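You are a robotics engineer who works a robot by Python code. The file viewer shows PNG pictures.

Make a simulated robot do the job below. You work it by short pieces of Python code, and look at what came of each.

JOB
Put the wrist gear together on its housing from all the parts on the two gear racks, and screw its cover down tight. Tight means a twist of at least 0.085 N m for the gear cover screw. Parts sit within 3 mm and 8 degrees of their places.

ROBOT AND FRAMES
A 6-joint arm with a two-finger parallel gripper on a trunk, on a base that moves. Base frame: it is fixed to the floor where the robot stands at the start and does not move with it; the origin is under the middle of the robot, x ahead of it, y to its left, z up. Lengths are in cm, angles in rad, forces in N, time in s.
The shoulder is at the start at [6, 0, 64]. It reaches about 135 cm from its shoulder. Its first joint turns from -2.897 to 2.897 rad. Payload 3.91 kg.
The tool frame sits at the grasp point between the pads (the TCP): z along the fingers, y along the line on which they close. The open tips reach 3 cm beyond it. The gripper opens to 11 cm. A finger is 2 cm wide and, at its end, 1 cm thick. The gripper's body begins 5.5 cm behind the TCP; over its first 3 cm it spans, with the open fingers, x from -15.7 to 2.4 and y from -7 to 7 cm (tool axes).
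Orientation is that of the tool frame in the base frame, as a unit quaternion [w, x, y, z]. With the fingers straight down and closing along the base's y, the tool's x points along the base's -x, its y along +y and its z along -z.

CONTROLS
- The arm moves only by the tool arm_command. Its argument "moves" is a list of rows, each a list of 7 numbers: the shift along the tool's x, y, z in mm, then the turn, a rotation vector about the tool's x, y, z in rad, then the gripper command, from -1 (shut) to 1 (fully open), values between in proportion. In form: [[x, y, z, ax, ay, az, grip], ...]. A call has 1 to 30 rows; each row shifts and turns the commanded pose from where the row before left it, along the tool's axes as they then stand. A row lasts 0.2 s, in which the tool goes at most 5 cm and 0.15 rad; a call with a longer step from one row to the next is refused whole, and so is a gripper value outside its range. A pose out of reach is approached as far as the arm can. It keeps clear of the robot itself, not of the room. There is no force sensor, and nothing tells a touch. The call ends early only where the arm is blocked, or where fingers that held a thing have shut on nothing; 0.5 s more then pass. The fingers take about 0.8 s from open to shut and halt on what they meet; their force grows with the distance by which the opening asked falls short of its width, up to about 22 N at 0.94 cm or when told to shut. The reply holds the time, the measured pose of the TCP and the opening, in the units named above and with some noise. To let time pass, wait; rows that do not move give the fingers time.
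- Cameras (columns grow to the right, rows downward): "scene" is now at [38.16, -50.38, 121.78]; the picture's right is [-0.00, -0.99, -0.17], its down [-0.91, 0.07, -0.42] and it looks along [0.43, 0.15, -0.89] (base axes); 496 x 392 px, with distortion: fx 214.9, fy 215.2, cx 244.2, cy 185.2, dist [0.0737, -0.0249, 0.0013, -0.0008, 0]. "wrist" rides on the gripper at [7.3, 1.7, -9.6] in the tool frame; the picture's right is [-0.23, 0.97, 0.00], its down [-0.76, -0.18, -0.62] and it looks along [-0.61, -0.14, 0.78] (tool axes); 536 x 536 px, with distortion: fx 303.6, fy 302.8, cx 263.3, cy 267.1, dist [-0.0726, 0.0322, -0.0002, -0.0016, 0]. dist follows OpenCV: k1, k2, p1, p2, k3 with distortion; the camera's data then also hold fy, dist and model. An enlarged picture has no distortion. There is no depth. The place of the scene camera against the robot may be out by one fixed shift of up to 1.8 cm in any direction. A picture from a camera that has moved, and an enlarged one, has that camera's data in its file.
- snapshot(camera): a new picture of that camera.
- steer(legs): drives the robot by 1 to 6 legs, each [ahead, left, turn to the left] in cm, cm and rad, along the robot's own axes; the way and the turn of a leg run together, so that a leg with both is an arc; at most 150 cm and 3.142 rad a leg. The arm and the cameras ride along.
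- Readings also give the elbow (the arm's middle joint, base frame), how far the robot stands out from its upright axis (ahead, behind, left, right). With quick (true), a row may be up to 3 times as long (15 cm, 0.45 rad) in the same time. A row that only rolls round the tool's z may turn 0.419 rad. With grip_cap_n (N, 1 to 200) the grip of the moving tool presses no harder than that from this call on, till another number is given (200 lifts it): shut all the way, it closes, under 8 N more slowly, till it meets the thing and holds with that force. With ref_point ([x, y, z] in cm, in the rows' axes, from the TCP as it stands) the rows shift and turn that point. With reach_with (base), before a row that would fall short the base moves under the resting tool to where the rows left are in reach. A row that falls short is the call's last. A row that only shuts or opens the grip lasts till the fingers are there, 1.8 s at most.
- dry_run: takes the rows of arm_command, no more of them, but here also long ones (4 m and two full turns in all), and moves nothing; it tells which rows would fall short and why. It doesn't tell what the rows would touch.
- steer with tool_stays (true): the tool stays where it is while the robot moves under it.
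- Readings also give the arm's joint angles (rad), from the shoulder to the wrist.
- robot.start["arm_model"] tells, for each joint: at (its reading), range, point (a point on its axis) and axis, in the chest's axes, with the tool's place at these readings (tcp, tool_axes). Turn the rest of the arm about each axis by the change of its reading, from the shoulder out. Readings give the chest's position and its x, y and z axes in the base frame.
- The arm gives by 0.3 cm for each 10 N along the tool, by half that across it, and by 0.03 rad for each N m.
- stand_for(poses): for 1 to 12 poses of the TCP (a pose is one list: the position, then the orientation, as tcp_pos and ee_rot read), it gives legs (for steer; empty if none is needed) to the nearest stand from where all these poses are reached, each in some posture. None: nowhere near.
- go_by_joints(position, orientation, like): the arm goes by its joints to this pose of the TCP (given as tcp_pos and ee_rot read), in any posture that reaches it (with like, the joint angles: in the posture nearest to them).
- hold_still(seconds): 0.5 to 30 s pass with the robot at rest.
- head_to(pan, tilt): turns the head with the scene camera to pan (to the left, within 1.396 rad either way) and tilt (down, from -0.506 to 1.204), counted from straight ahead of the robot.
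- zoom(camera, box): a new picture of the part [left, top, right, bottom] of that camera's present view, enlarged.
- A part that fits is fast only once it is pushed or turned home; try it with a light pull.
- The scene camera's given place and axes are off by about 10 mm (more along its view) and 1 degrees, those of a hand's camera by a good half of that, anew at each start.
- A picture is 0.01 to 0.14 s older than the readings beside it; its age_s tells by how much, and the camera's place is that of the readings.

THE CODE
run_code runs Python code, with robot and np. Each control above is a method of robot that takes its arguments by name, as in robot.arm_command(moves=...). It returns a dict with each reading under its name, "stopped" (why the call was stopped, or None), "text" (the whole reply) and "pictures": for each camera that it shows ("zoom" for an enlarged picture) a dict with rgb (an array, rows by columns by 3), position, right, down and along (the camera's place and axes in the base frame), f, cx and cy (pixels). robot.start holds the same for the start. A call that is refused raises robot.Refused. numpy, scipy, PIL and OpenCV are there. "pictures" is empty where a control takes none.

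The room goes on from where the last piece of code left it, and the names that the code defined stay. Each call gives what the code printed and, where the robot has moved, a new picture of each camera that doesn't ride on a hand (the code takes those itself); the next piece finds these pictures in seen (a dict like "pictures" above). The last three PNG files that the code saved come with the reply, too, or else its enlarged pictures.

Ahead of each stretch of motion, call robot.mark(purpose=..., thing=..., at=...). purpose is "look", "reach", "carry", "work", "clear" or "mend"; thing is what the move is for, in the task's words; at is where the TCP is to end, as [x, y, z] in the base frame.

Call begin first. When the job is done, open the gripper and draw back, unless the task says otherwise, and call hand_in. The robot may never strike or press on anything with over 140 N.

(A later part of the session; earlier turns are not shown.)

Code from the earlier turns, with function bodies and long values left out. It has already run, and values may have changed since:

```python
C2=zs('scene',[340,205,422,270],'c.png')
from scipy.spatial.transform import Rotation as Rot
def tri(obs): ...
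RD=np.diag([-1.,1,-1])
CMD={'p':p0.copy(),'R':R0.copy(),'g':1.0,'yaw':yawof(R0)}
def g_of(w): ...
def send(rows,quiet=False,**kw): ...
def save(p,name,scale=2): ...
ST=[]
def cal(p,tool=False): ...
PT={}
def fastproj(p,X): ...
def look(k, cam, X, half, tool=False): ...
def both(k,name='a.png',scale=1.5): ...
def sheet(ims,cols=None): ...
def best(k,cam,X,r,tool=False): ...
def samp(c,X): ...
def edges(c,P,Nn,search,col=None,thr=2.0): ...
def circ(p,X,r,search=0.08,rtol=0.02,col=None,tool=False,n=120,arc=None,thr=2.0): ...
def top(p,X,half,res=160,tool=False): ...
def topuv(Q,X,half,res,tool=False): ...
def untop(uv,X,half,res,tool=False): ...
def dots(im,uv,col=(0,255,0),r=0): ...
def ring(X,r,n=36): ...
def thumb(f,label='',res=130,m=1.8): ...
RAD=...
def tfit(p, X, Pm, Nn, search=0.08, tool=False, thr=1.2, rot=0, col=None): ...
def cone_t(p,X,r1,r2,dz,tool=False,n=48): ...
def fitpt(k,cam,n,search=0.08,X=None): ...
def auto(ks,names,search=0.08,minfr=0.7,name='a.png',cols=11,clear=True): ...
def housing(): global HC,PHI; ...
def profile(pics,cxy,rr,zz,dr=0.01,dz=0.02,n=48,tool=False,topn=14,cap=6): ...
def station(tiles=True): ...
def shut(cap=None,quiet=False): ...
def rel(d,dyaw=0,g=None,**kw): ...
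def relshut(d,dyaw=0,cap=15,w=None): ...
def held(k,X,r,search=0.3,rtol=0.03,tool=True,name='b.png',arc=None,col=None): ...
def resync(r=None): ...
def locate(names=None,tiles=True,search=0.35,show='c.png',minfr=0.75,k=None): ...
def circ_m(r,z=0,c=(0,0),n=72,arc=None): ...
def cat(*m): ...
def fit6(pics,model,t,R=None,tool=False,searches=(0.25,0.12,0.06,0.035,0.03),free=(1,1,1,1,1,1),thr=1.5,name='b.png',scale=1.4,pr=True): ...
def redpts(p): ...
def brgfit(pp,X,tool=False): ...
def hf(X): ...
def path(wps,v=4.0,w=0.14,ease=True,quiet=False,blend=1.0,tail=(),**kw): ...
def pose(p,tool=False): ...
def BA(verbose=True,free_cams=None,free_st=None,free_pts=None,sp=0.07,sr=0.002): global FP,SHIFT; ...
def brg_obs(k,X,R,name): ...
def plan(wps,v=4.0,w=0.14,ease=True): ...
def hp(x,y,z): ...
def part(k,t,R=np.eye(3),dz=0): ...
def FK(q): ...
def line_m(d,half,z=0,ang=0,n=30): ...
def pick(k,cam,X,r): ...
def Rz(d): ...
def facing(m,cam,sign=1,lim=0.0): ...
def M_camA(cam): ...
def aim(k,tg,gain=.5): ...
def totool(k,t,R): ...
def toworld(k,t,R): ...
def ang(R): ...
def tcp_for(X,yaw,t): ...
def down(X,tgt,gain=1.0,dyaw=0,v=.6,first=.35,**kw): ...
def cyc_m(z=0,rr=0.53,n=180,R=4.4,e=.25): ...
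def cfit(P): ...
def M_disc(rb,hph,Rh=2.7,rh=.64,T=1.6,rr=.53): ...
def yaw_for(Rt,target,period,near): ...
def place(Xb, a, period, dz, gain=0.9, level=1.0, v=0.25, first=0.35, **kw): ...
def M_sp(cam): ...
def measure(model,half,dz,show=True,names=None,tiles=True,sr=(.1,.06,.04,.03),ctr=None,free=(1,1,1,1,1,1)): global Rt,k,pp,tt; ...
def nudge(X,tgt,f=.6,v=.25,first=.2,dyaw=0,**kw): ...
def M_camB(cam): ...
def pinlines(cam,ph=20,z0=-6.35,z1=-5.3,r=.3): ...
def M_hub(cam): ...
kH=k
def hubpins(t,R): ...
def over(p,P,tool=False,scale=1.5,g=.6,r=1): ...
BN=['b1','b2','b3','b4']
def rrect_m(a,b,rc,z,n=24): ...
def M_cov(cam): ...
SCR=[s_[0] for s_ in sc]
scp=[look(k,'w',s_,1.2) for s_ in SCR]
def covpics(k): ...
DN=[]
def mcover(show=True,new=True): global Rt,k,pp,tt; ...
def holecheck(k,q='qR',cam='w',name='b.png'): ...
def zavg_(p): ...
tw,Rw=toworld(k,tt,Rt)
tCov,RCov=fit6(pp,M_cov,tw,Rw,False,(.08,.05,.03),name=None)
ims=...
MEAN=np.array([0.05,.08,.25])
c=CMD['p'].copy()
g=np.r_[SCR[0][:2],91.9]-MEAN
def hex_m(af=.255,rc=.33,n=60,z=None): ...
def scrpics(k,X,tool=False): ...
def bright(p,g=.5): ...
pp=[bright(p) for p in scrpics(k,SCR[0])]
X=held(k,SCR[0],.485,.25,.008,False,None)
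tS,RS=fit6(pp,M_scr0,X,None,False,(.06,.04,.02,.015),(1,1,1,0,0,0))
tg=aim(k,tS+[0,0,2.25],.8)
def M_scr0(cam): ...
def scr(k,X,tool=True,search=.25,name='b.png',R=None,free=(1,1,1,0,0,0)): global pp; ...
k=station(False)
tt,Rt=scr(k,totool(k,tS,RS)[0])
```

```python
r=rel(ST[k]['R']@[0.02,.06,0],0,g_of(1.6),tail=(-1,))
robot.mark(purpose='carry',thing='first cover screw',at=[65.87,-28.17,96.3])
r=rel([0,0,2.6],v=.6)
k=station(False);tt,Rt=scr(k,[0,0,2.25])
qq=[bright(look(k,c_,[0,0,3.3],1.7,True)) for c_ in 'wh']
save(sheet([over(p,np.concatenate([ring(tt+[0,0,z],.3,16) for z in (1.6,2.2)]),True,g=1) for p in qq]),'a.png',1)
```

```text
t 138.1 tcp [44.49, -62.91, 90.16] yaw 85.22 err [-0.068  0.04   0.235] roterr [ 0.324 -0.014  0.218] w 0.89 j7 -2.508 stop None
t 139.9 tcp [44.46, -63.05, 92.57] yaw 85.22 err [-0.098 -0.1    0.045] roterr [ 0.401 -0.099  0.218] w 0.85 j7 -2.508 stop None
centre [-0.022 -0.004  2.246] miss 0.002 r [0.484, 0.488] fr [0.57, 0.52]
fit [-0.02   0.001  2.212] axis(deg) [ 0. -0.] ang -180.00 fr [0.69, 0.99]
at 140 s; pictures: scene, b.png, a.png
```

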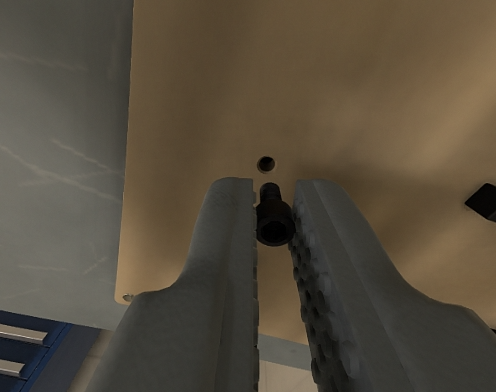

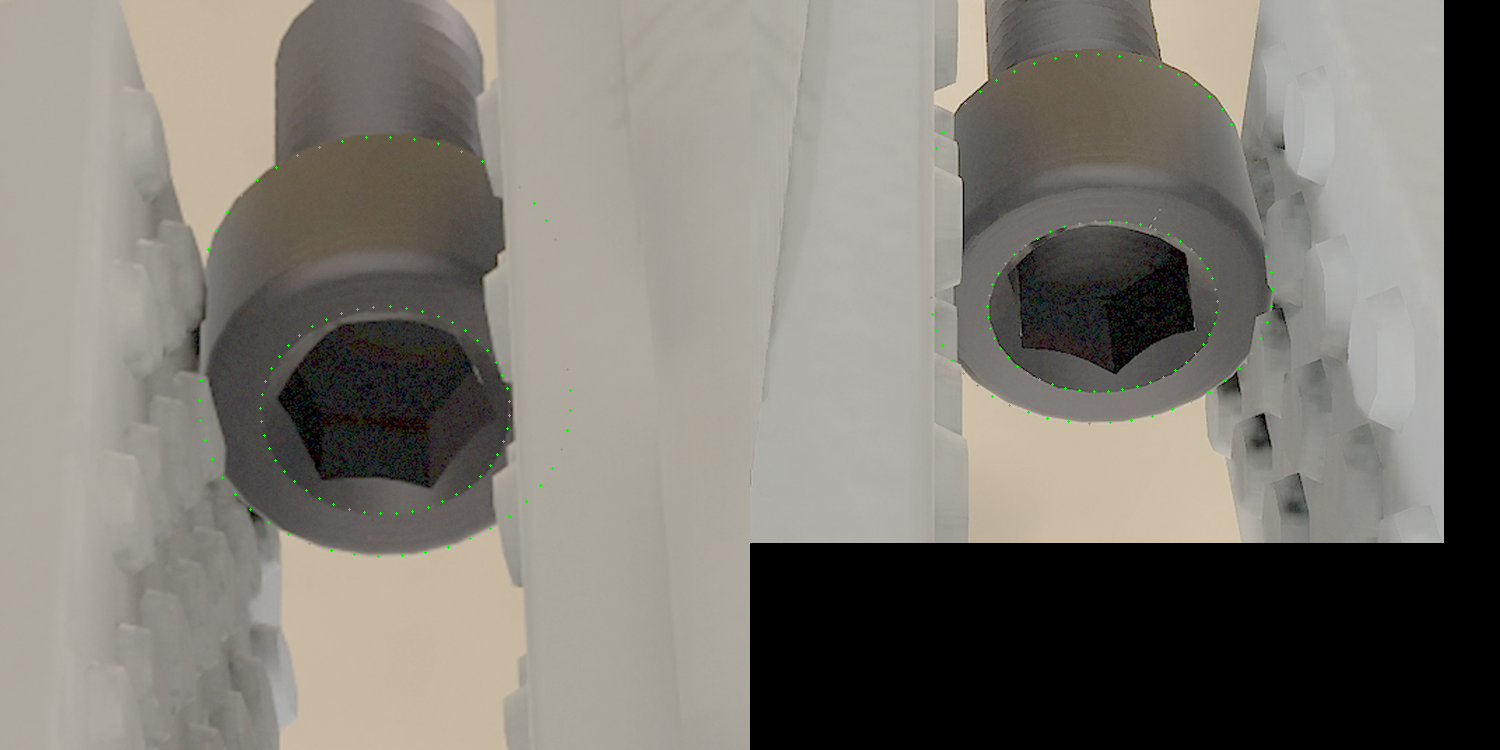

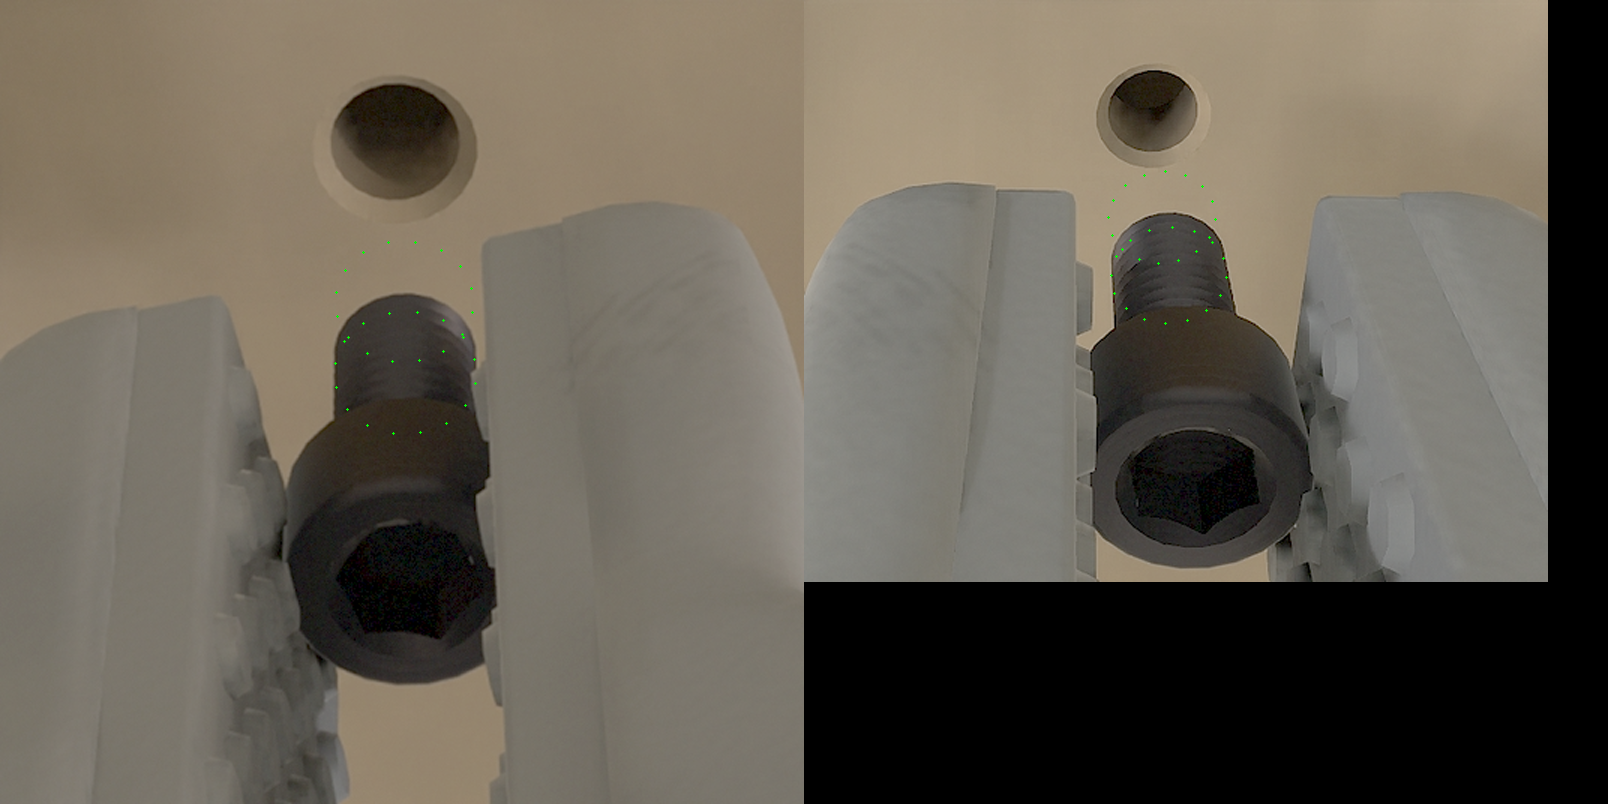

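```python
MEAN=np.array([0.0,.06,.22])
def M_scr(cam): return cat(M_scr0(cam),facing(circ_m(.3,-1.75,n=48),cam,1,.1))
y=140;tg=tcp_for(PT['hL']+[0,0,1.0+1.8],y,tt)-MEAN
c=CMD['p'].copy()
r=path([(c+[0,0,1.5],None,None),(c+[1.5,2.4,5],None,None),(c+[7,11.5,7.4],None,None),(np.r_[tg[:2]+[-.9,-1.5],99.8],y,None),(np.r_[tg[:2],99.0],y,None),(tg,y,None)],v=2.8)
def holefit(k,n,name='c.png'):
    X=totool(k,PT[n],np.eye(3))[0];ps=[look(k,c_,X,.9,True) for c_ in 'wh']
    X=held(k,X+[0,0,.1],.33,.25,.005,True,None)-[0,0,.1]
    return fit6(ps,cat(circ_m(.428,0,n=48),circ_m(.33,-.1,n=48)),X,totool(k,PT[n],np.eye(3))[1],True,(.05,.03,.02),(1,1,1,0,0,0),name=name)[0]
k=locate(BN+DN+['hL','hR'],show=None,search=.3,minfr=.8);both(k)
tt,Rt=scr(k,tt,search=0);th=holefit(k,'hL');print('hole-tip (world)',ST[k]['R']@(th-tt-[0,0,1.8]),'by landmarks',PT['hL']-toworld(k,tt+[0,0,1.8],Rt)[0])
```

```text
t 144.3 tcp [65.77, -28.15, 97.72] yaw 140.01 err [-0.106  0.092  0.293] roterr [ 0.284 -0.225  0.014] w 0.85 j7 -2.887 stop None
st 64 [-0.066  0.037 -0.032] [-0.244 -0.066 -0.029] vs cmd [-0.173  0.129  0.261] n 21 rms 0.54
pose [ 65.704 -28.113  97.688] yaw 139.99 tilt [0.291 0.04 ]
fit [-0.022 -0.003  2.212] axis(deg) [0. 0.] ang 180.00 fr [0.59, 0.92]
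centre [ 0.135 -0.038  5.149] miss 0.005 r [0.333, 0.334] fr [0.99, 1.0]
fit [ 0.135 -0.034  5.047] axis(deg) [ 0.198 -0.218] ang -40.01 fr [0.99, 0.74]
hole-tip (world) [ 0.145 -0.076 -1.034] by landmarks [ 0.151 -0.075 -1.041]
at 144 s; pictures: scene, a.png, b.png, c.png
```

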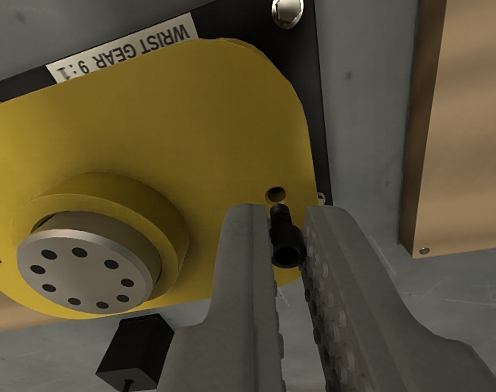

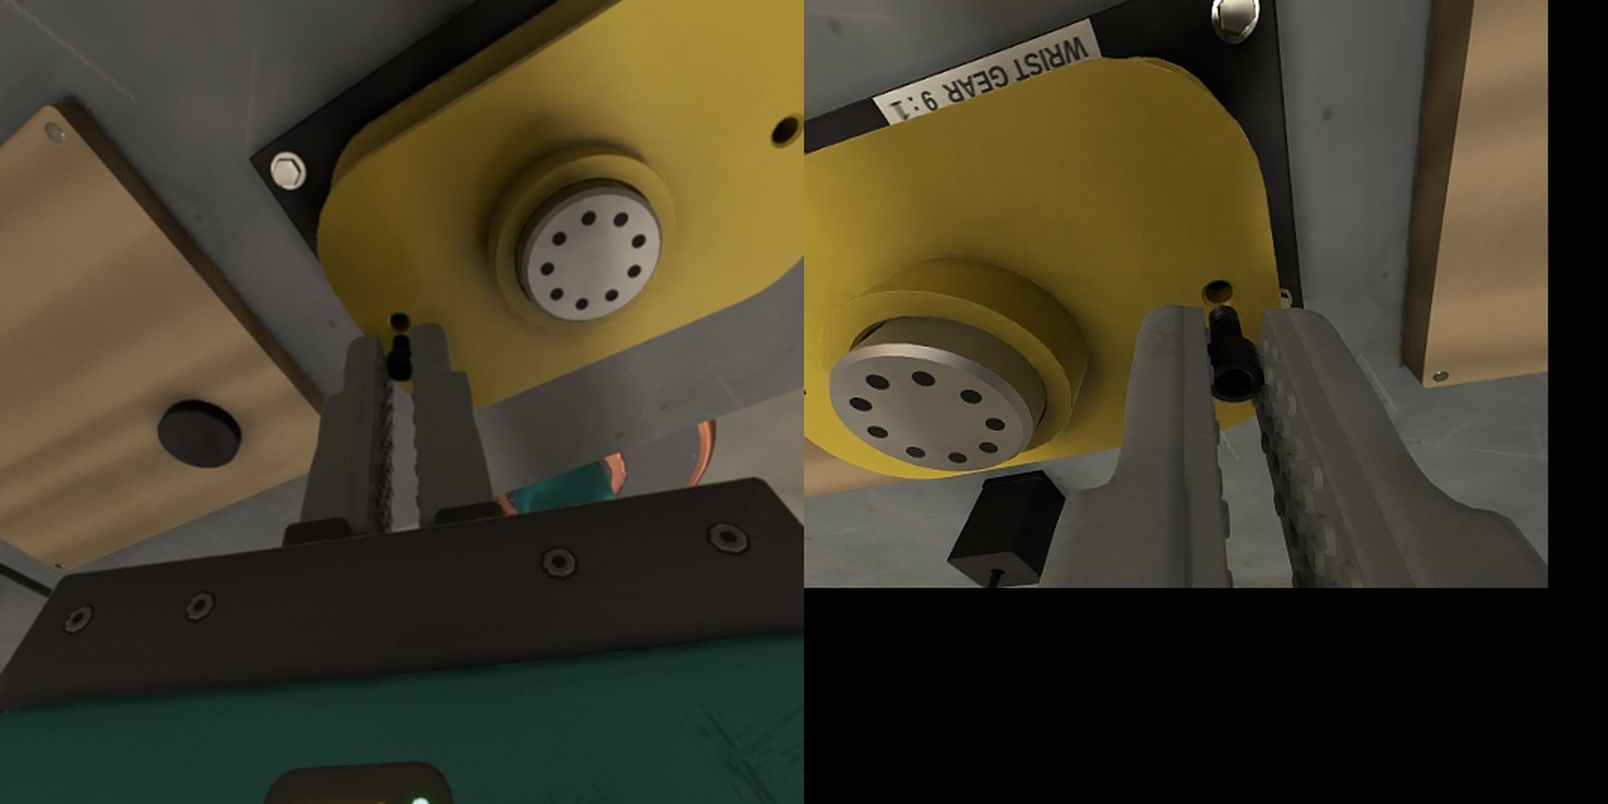

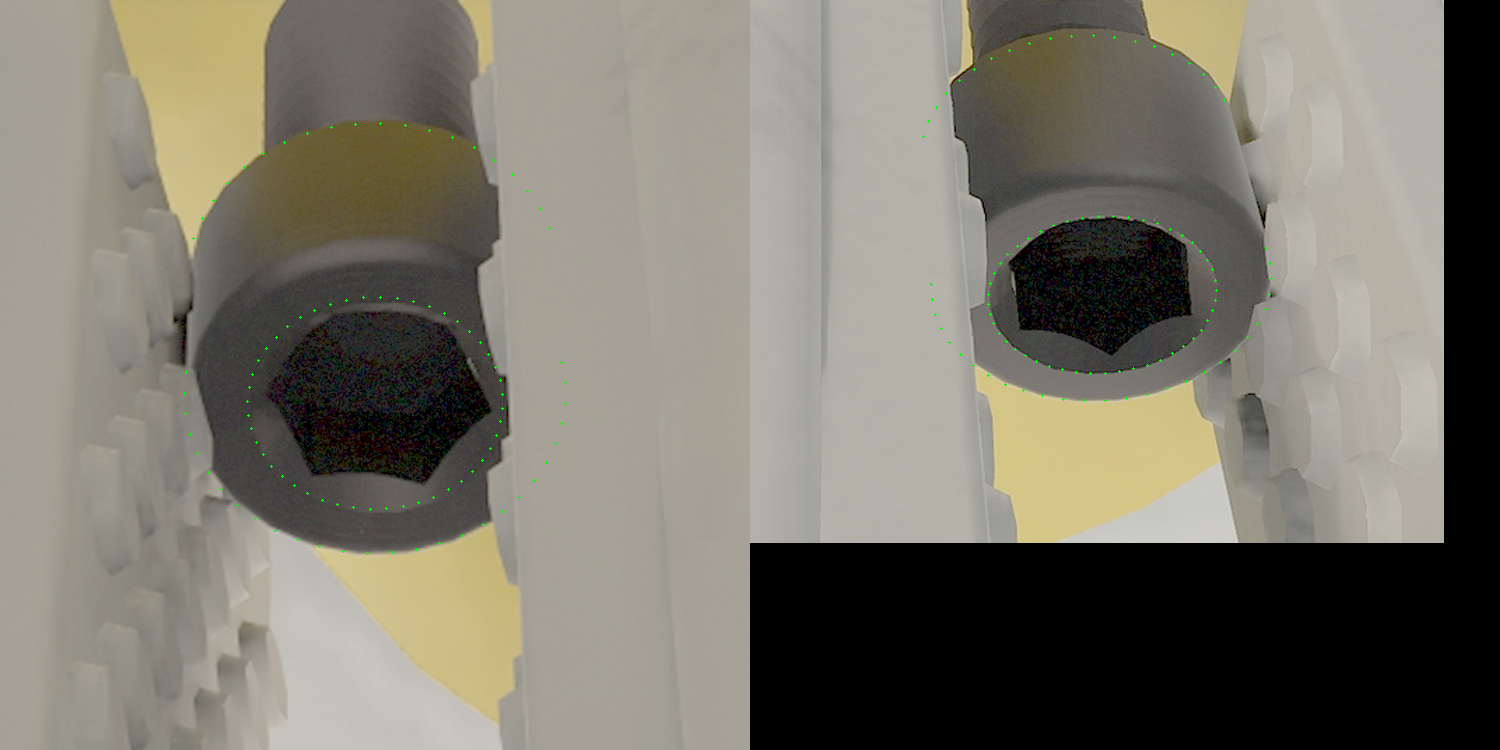

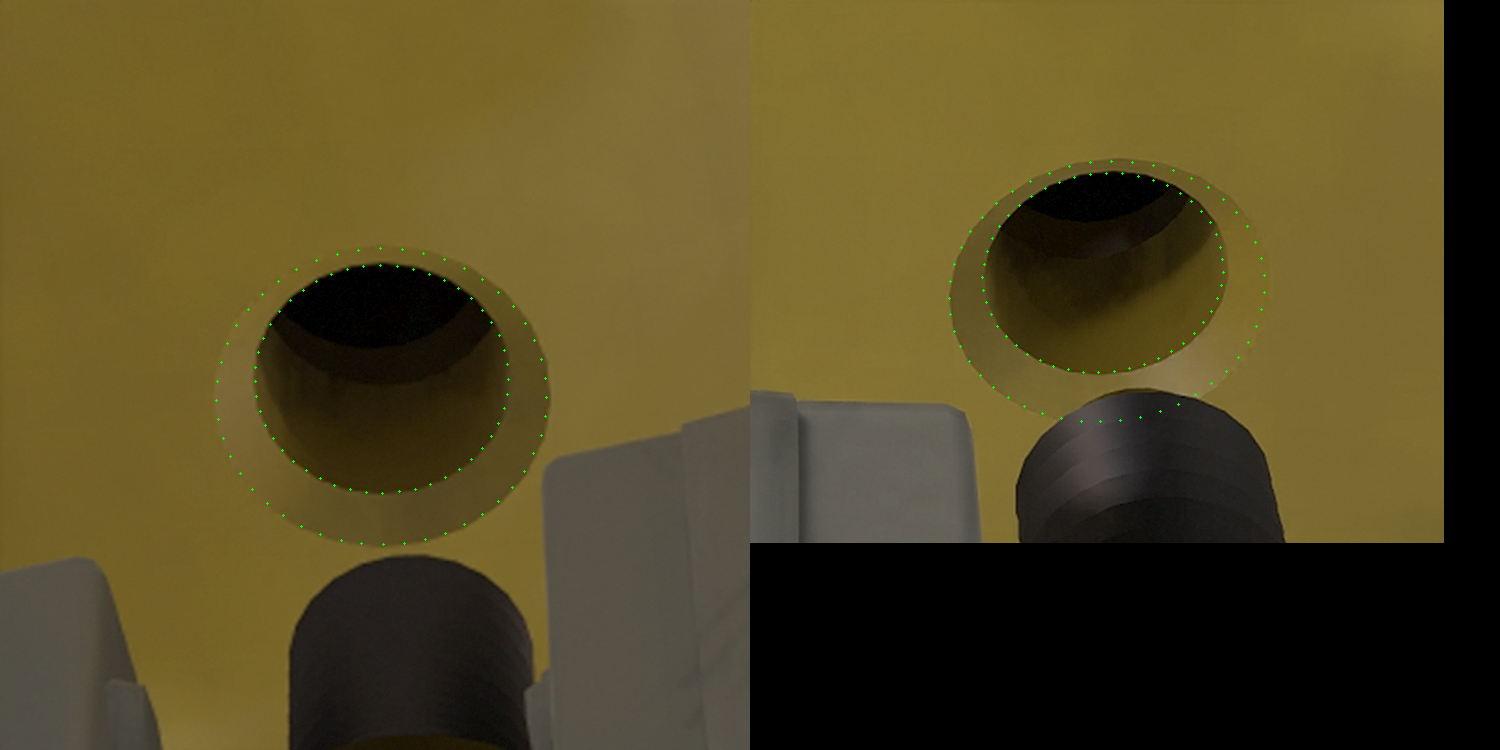

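```python
LM=BN+DN+['hL','hR']
def mscr(n,show=False,free=(1,1,1,0,0,0)):
    global k,tt,Rt
    k=locate([q for q in LM if q!=n],show=None,search=.3,minfr=.8)
    if show: both(k)
    tt,Rt=scr(k,tt,search=0,free=free);X=toworld(k,tt-Rt[:,2]*1.8,Rt)[0];print('TIP - hole',X-PT[n]);return X
X=toworld(k,tt+[0,0,1.8],Rt)[0]
r=nudge(X,PT['hL']+[0,0,.12],.6,v=.3,first=.3)
X=mscr('hL')
```

```text
t 145.7 tcp [65.9, -28.21, 96.68] yaw 140.01 err [-0.067  0.077  0.174] roterr [ 0.284 -0.225  0.014] w 0.85 j7 -2.887 stop None
st 65 [ 0.02  -0.007  0.012] [-0.315 -0.038  0.013] vs cmd [-0.047  0.071  0.185] n 18 rms 0.46
pose [ 65.92  -28.217  96.692] yaw 140.03 tilt [ 0.263 -0.031]
fit [-0.019 -0.001  2.216] axis(deg) [ 0. -0.] ang 180.00 fr [0.7, 0.89]
TIP - hole [ 0.064 -0.036  0.041]
at 146 s; pictures: scene, b.png
```

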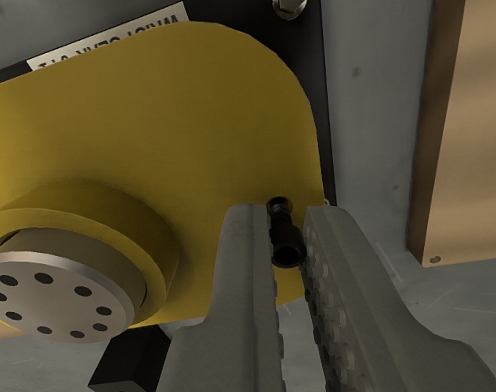

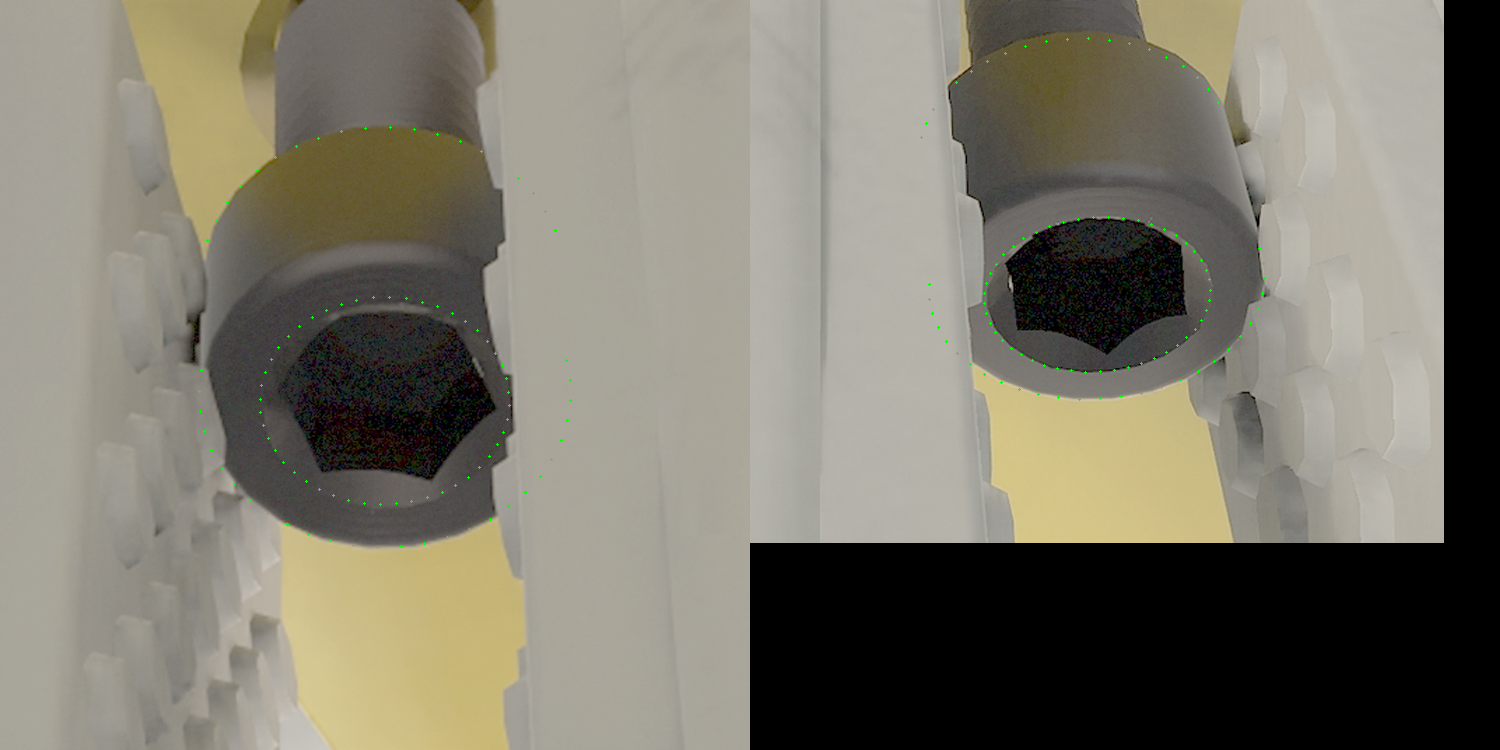

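```python
r=nudge(X,PT['hL']+[0,0,-.92],.45,v=.2,first=.08)
X=mscr('hL',True)
```

```text
t 147.1 tcp [65.96, -28.22, 95.97] yaw 140.01 err [0.022 0.051 0.424] roterr [ 0.137 -0.294  0.014] w 0.85 j7 -2.885 stop None
st 66 [-0.086  0.084 -0.017] [-0.217  0.062  0.001] vs cmd [-0.064  0.135  0.407] n 16 rms 0.30
pose [ 65.874 -28.136  95.953] yaw 140.02 tilt [ 0.231 -0.08 ]
fit [ 0.006 -0.003  2.232] axis(deg) [ 0. -0.] ang 180.00 fr [0.75, 0.89]
TIP - hole [ 0.037  0.027 -0.715]
at 147 s; pictures: scene, a.png, b.png
```

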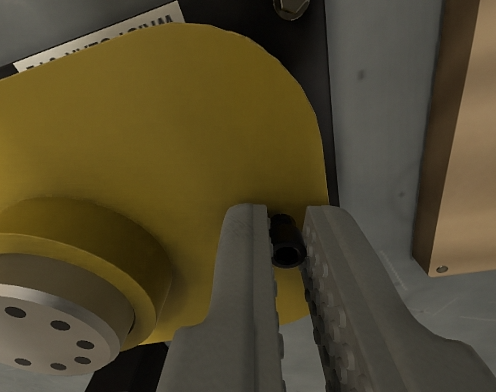

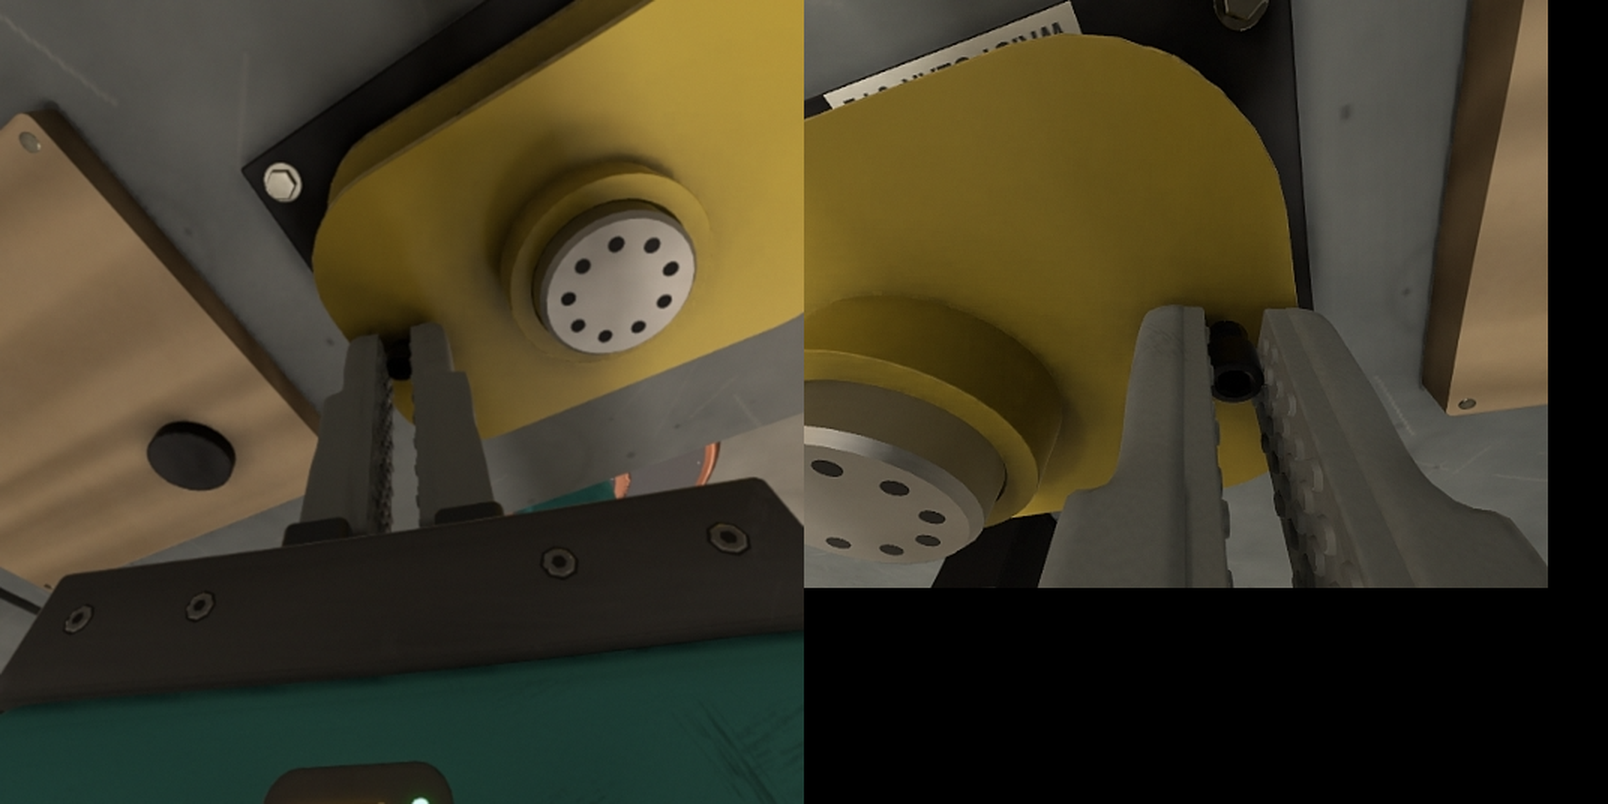

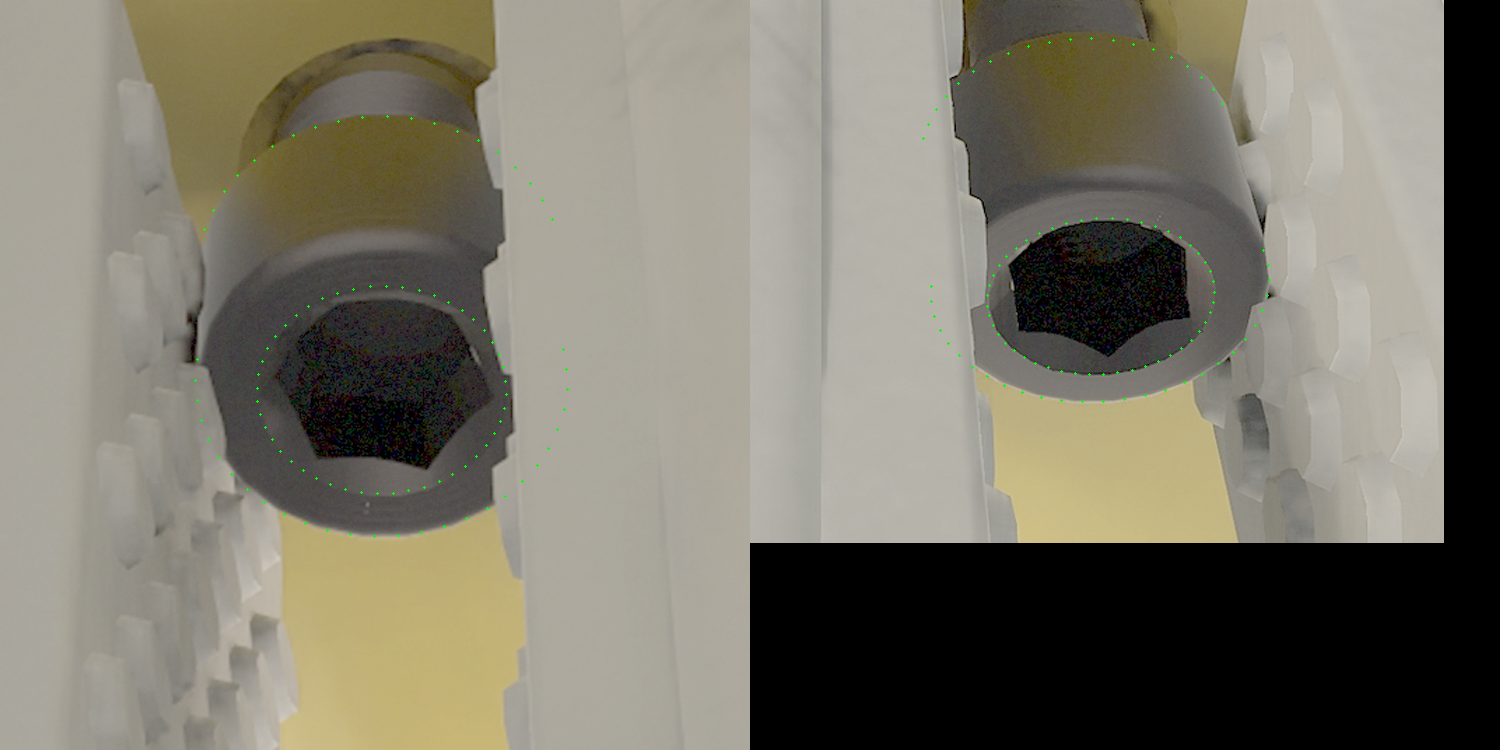

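```python
_=fit6(pp,M_scr0,tt,Rt,True,(.03,.02,.015),(1,1,1,1,1,0),name=None)
def turn(deg,d=(0,0,0),step=0.149,g=None,pre=(),**kw):
    n=int(np.ceil(abs(np.radians(deg))/step))+1;w=np.ones(n);w[0]=w[-1]=.5;w/=w.sum();R=CMD['R'].copy();rows=list(pre);g=CMD['g'] if g is None else g
    for a in w:
        rows.append(np.r_[R.T@np.array(d,float)*a*10,0,0,-np.radians(deg)*a,g]);R=R@Rot.from_rotvec(rows[-1][3:6]).as_matrix()
    for i in range(0,len(rows),30):
        r=send(rows[i:i+30],**kw)
        if r['stopped']: CMD['yaw']+=deg;print(r['text']);resync();raise RuntimeError('stopped')
    CMD['yaw']+=deg;return r
print(robot.dry_run(moves=[[0,0,0,0,0,2.9,-1],[0,0,0,0,0,2.9,-1]])['text'])
robot.mark(purpose='work',thing='first cover screw',at=[65.86,-28.16,95.8])
r=turn(-120,[-.03,-.025,-.09])
X=mscr('hL',True)
```

```text
fit [ 0.007 -0.007  2.231] axis(deg) [-0.104 -1.435] ang -179.99 fr [0.69, 0.92]
every row is in reach
t 150.9 tcp [65.86, -28.27, 95.93] yaw 19.92 err [-0.048  0.026  0.474] roterr [ 0.     0.    -0.077] w 0.85 j7 -0.792 stop None
st 67 [ 0.025  0.141 -0.027] [-0.108 -0.022  0.28 ] vs cmd [-0.023  0.167  0.447] n 13 rms 0.35
pose [ 65.885 -28.129  95.903] yaw 20.20 tilt [ 0.022 -0.108]
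fit [0.01  0.002 2.211] axis(deg) [0. 0.] ang 180.00 fr [0.64, 0.93]
TIP - hole [ 0.016  0.031 -0.743]
at 151 s; pictures: scene, a.png, b.png
```

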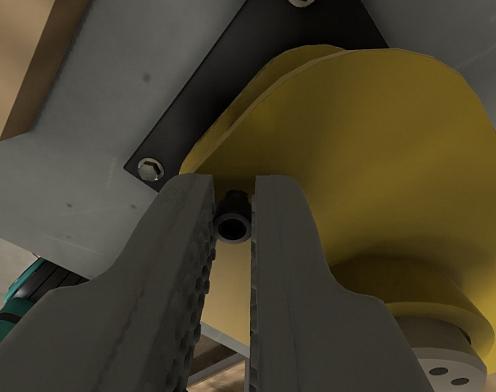

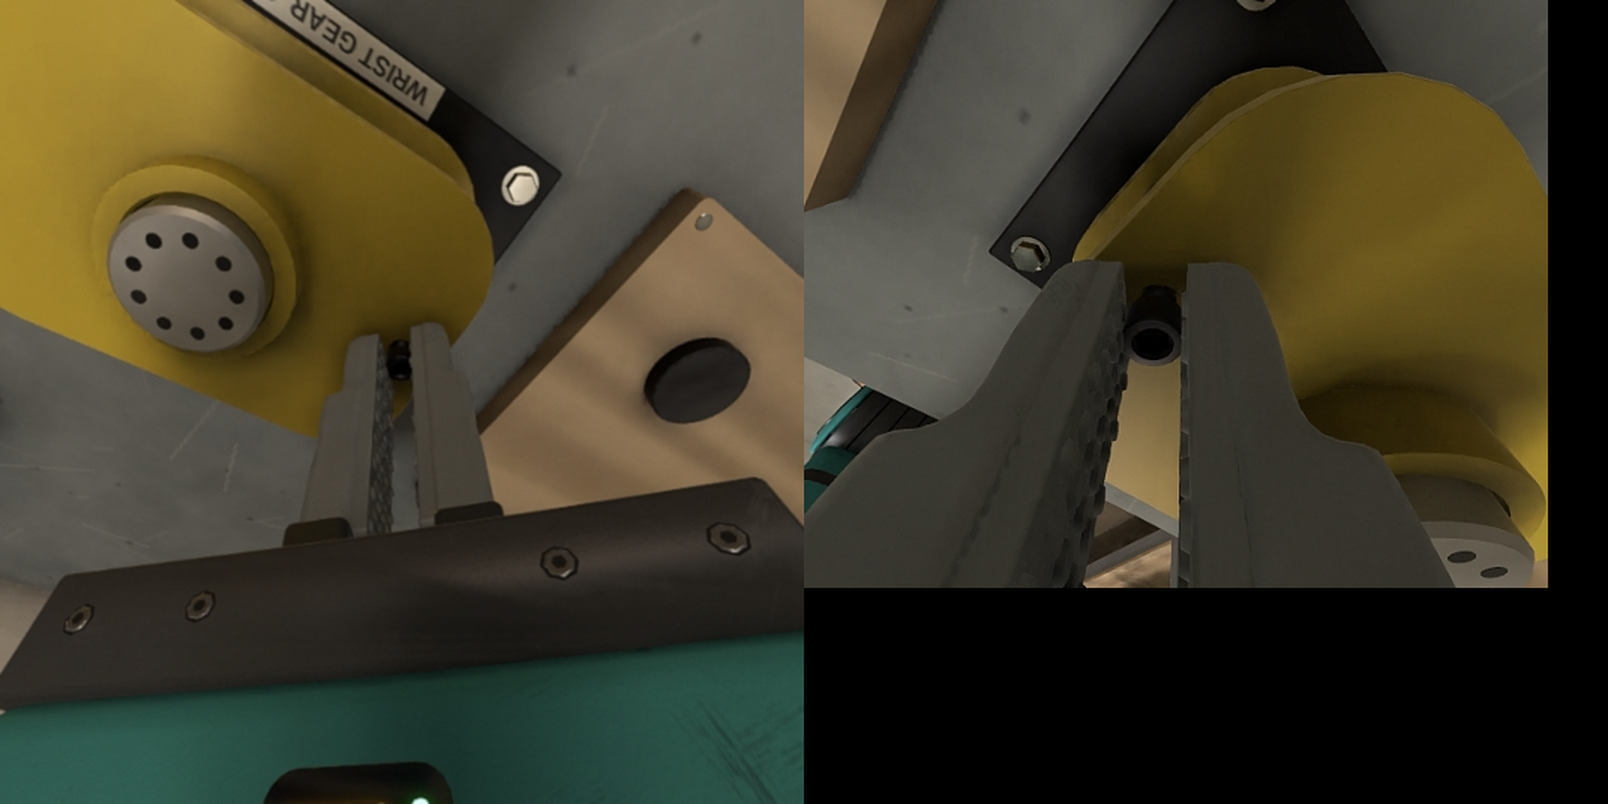

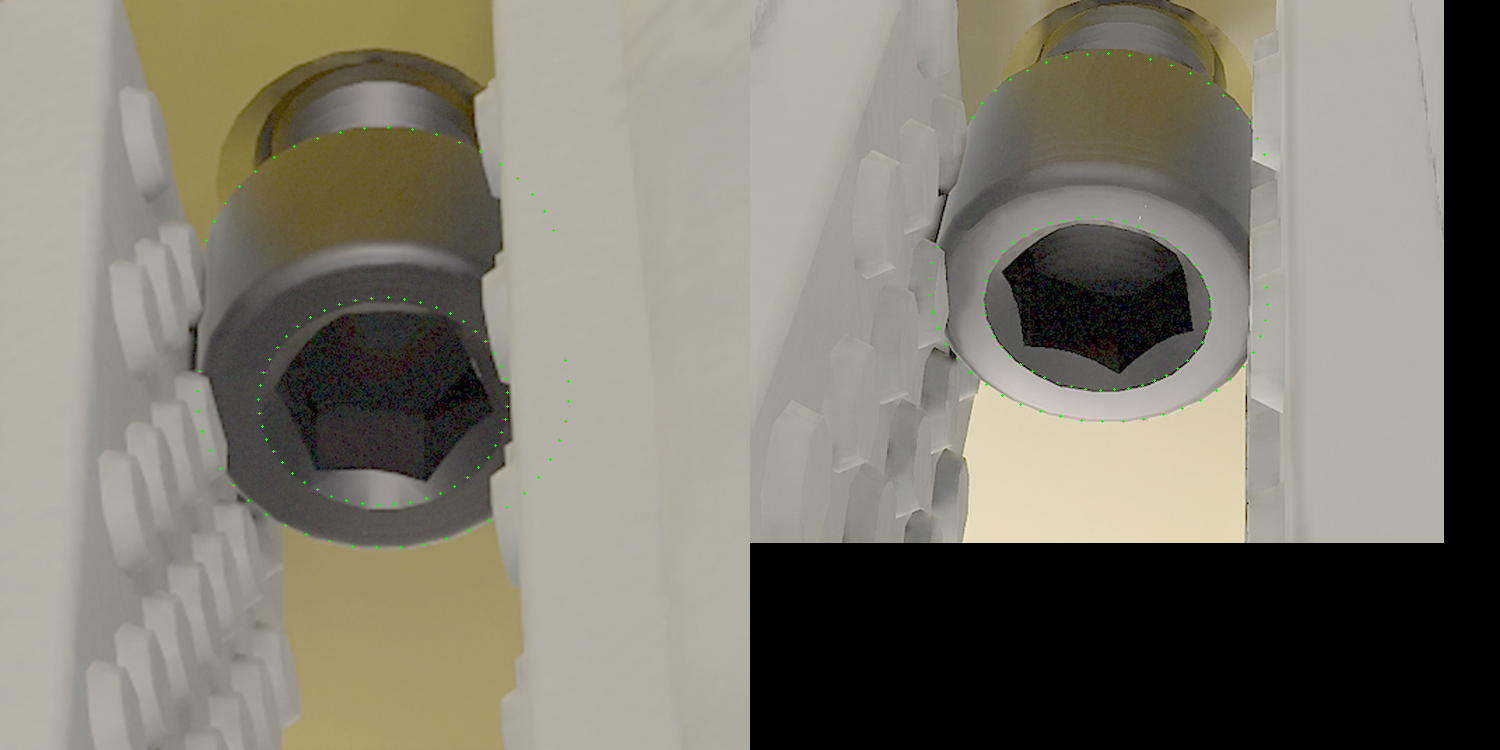

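```python
def roll_rows(deg,g,step=0.36):
    n=int(np.ceil(abs(np.radians(deg))/step))+1;w=np.ones(n);w[0]=w[-1]=.5;w/=w.sum()
    return [np.r_[0,0,0,0,0,-np.radians(deg)*a,g] for a in w]
def roll(deg,dz=0,g=None,step=.36,**kw):
    g=CMD['g'] if g is None else g;rows=[]
    if dz: a=np.sign(deg)*min(8,abs(deg));rows=[np.r_[0,0,dz*10,0,0,-np.radians(a),g]];rows+=roll_rows(deg-a,g,step) if abs(deg)>8 else []
    else: rows=roll_rows(deg,g,step)
    r=send(rows,**kw);CMD['yaw']+=deg
    if r['stopped']: print(r['text']);resync();raise RuntimeError('stopped')
    return r
r=roll(-210,.05)
X=mscr('hL',True)
```

```text
t 153.7 tcp [65.76, -28.18, 95.82] yaw 170.36 err [-0.148  0.116  0.414] roterr [-0.238 -0.094  0.358] w 0.85 j7 2.873 stop None
st 68 [0.109 0.054 0.004] [-0.071 -0.031 -0.044] vs cmd [-0.04   0.17   0.419] n 12 rms 0.73
pose [ 65.869 -28.126  95.824] yaw 170.31 tilt [ 0.126 -0.309]
fit [0.014 0.003 2.187] axis(deg) [0. 0.] ang 180.00 fr [0.76, 0.89]
TIP - hole [ 0.03   0.016 -0.797]
at 154 s; pictures: scene, a.png, b.png
```

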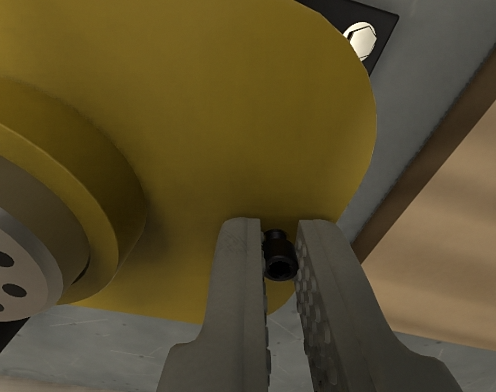

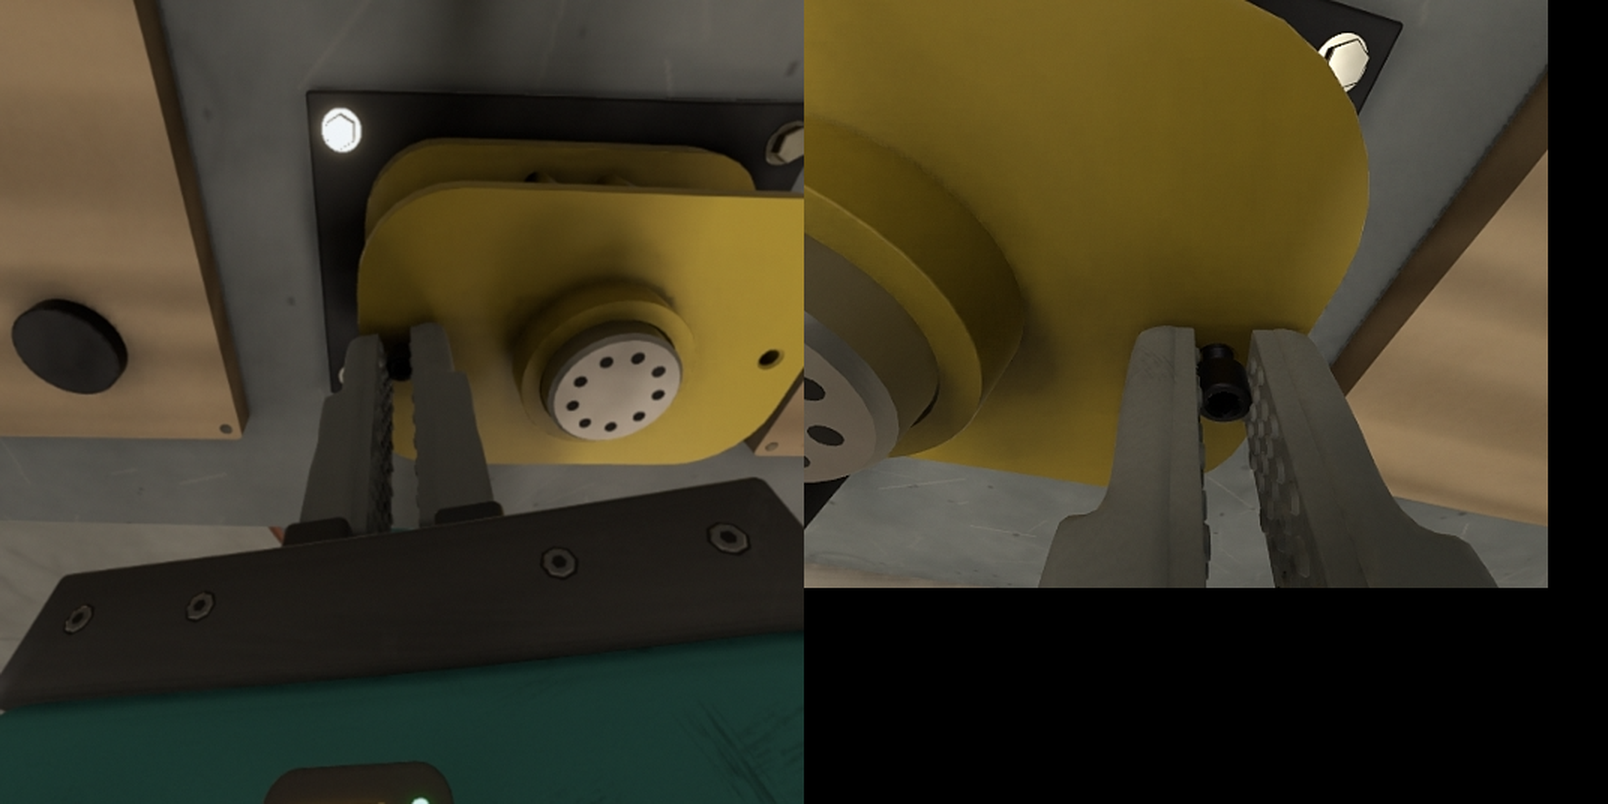

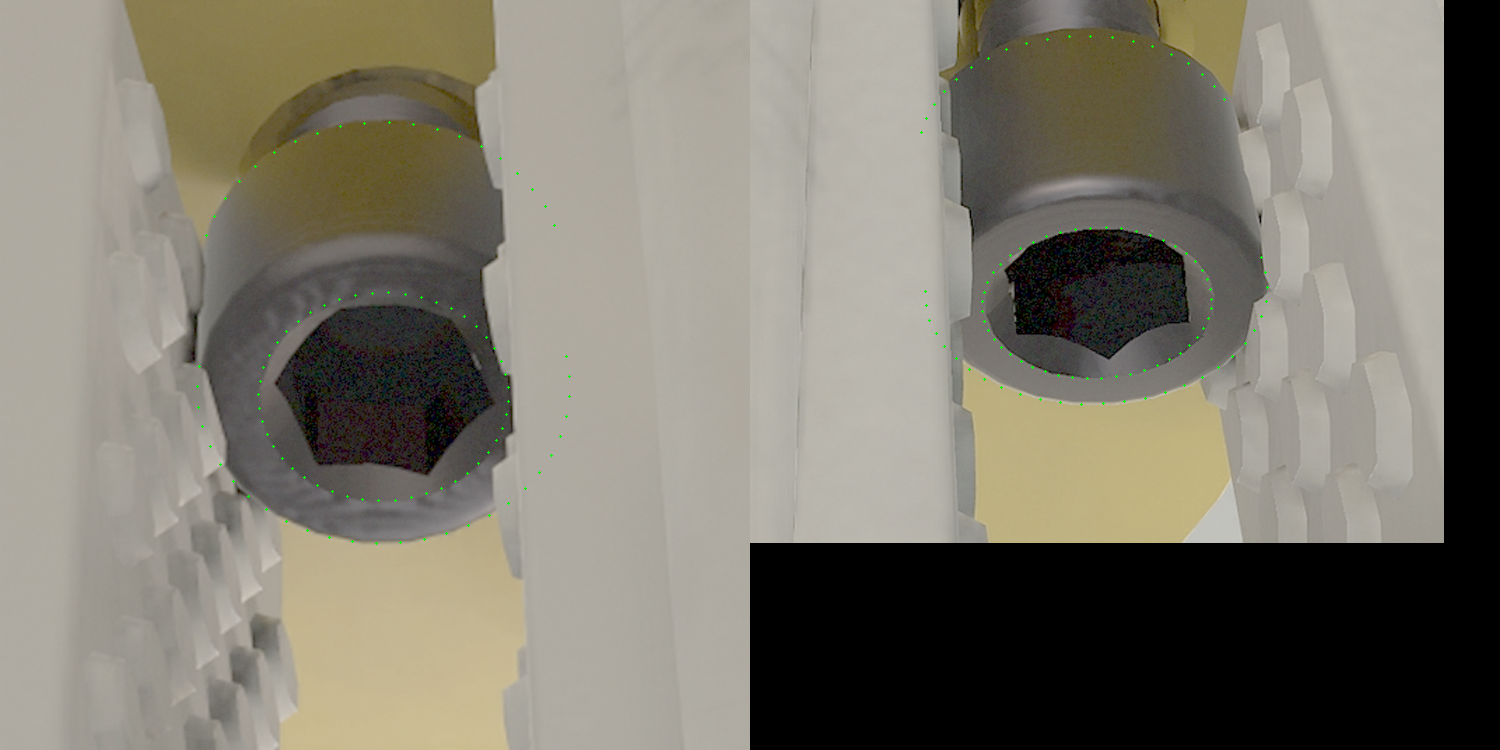

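```python
r=rel([-.01,-.01,.38],v=.2)
X=mscr('hL')
```

```text
t 154.5 tcp [65.77, -28.18, 95.82] yaw 170.36 err [-0.128  0.126  0.034] roterr [-0.238 -0.094  0.358] w 0.85 j7 2.873 stop None
st 69 [0.101 0.053 0.005] [-0.034  0.043 -0.067] vs cmd [-0.028  0.179  0.04 ] n 12 rms 0.75
pose [ 65.871 -28.127  95.825] yaw 170.29 tilt [ 0.052 -0.272]
fit [0.013 0.003 2.187] axis(deg) [0. 0.] ang 180.00 fr [0.71, 0.91]
TIP - hole [ 0.026  0.019 -0.797]
at 155 s; pictures: scene, b.png
```

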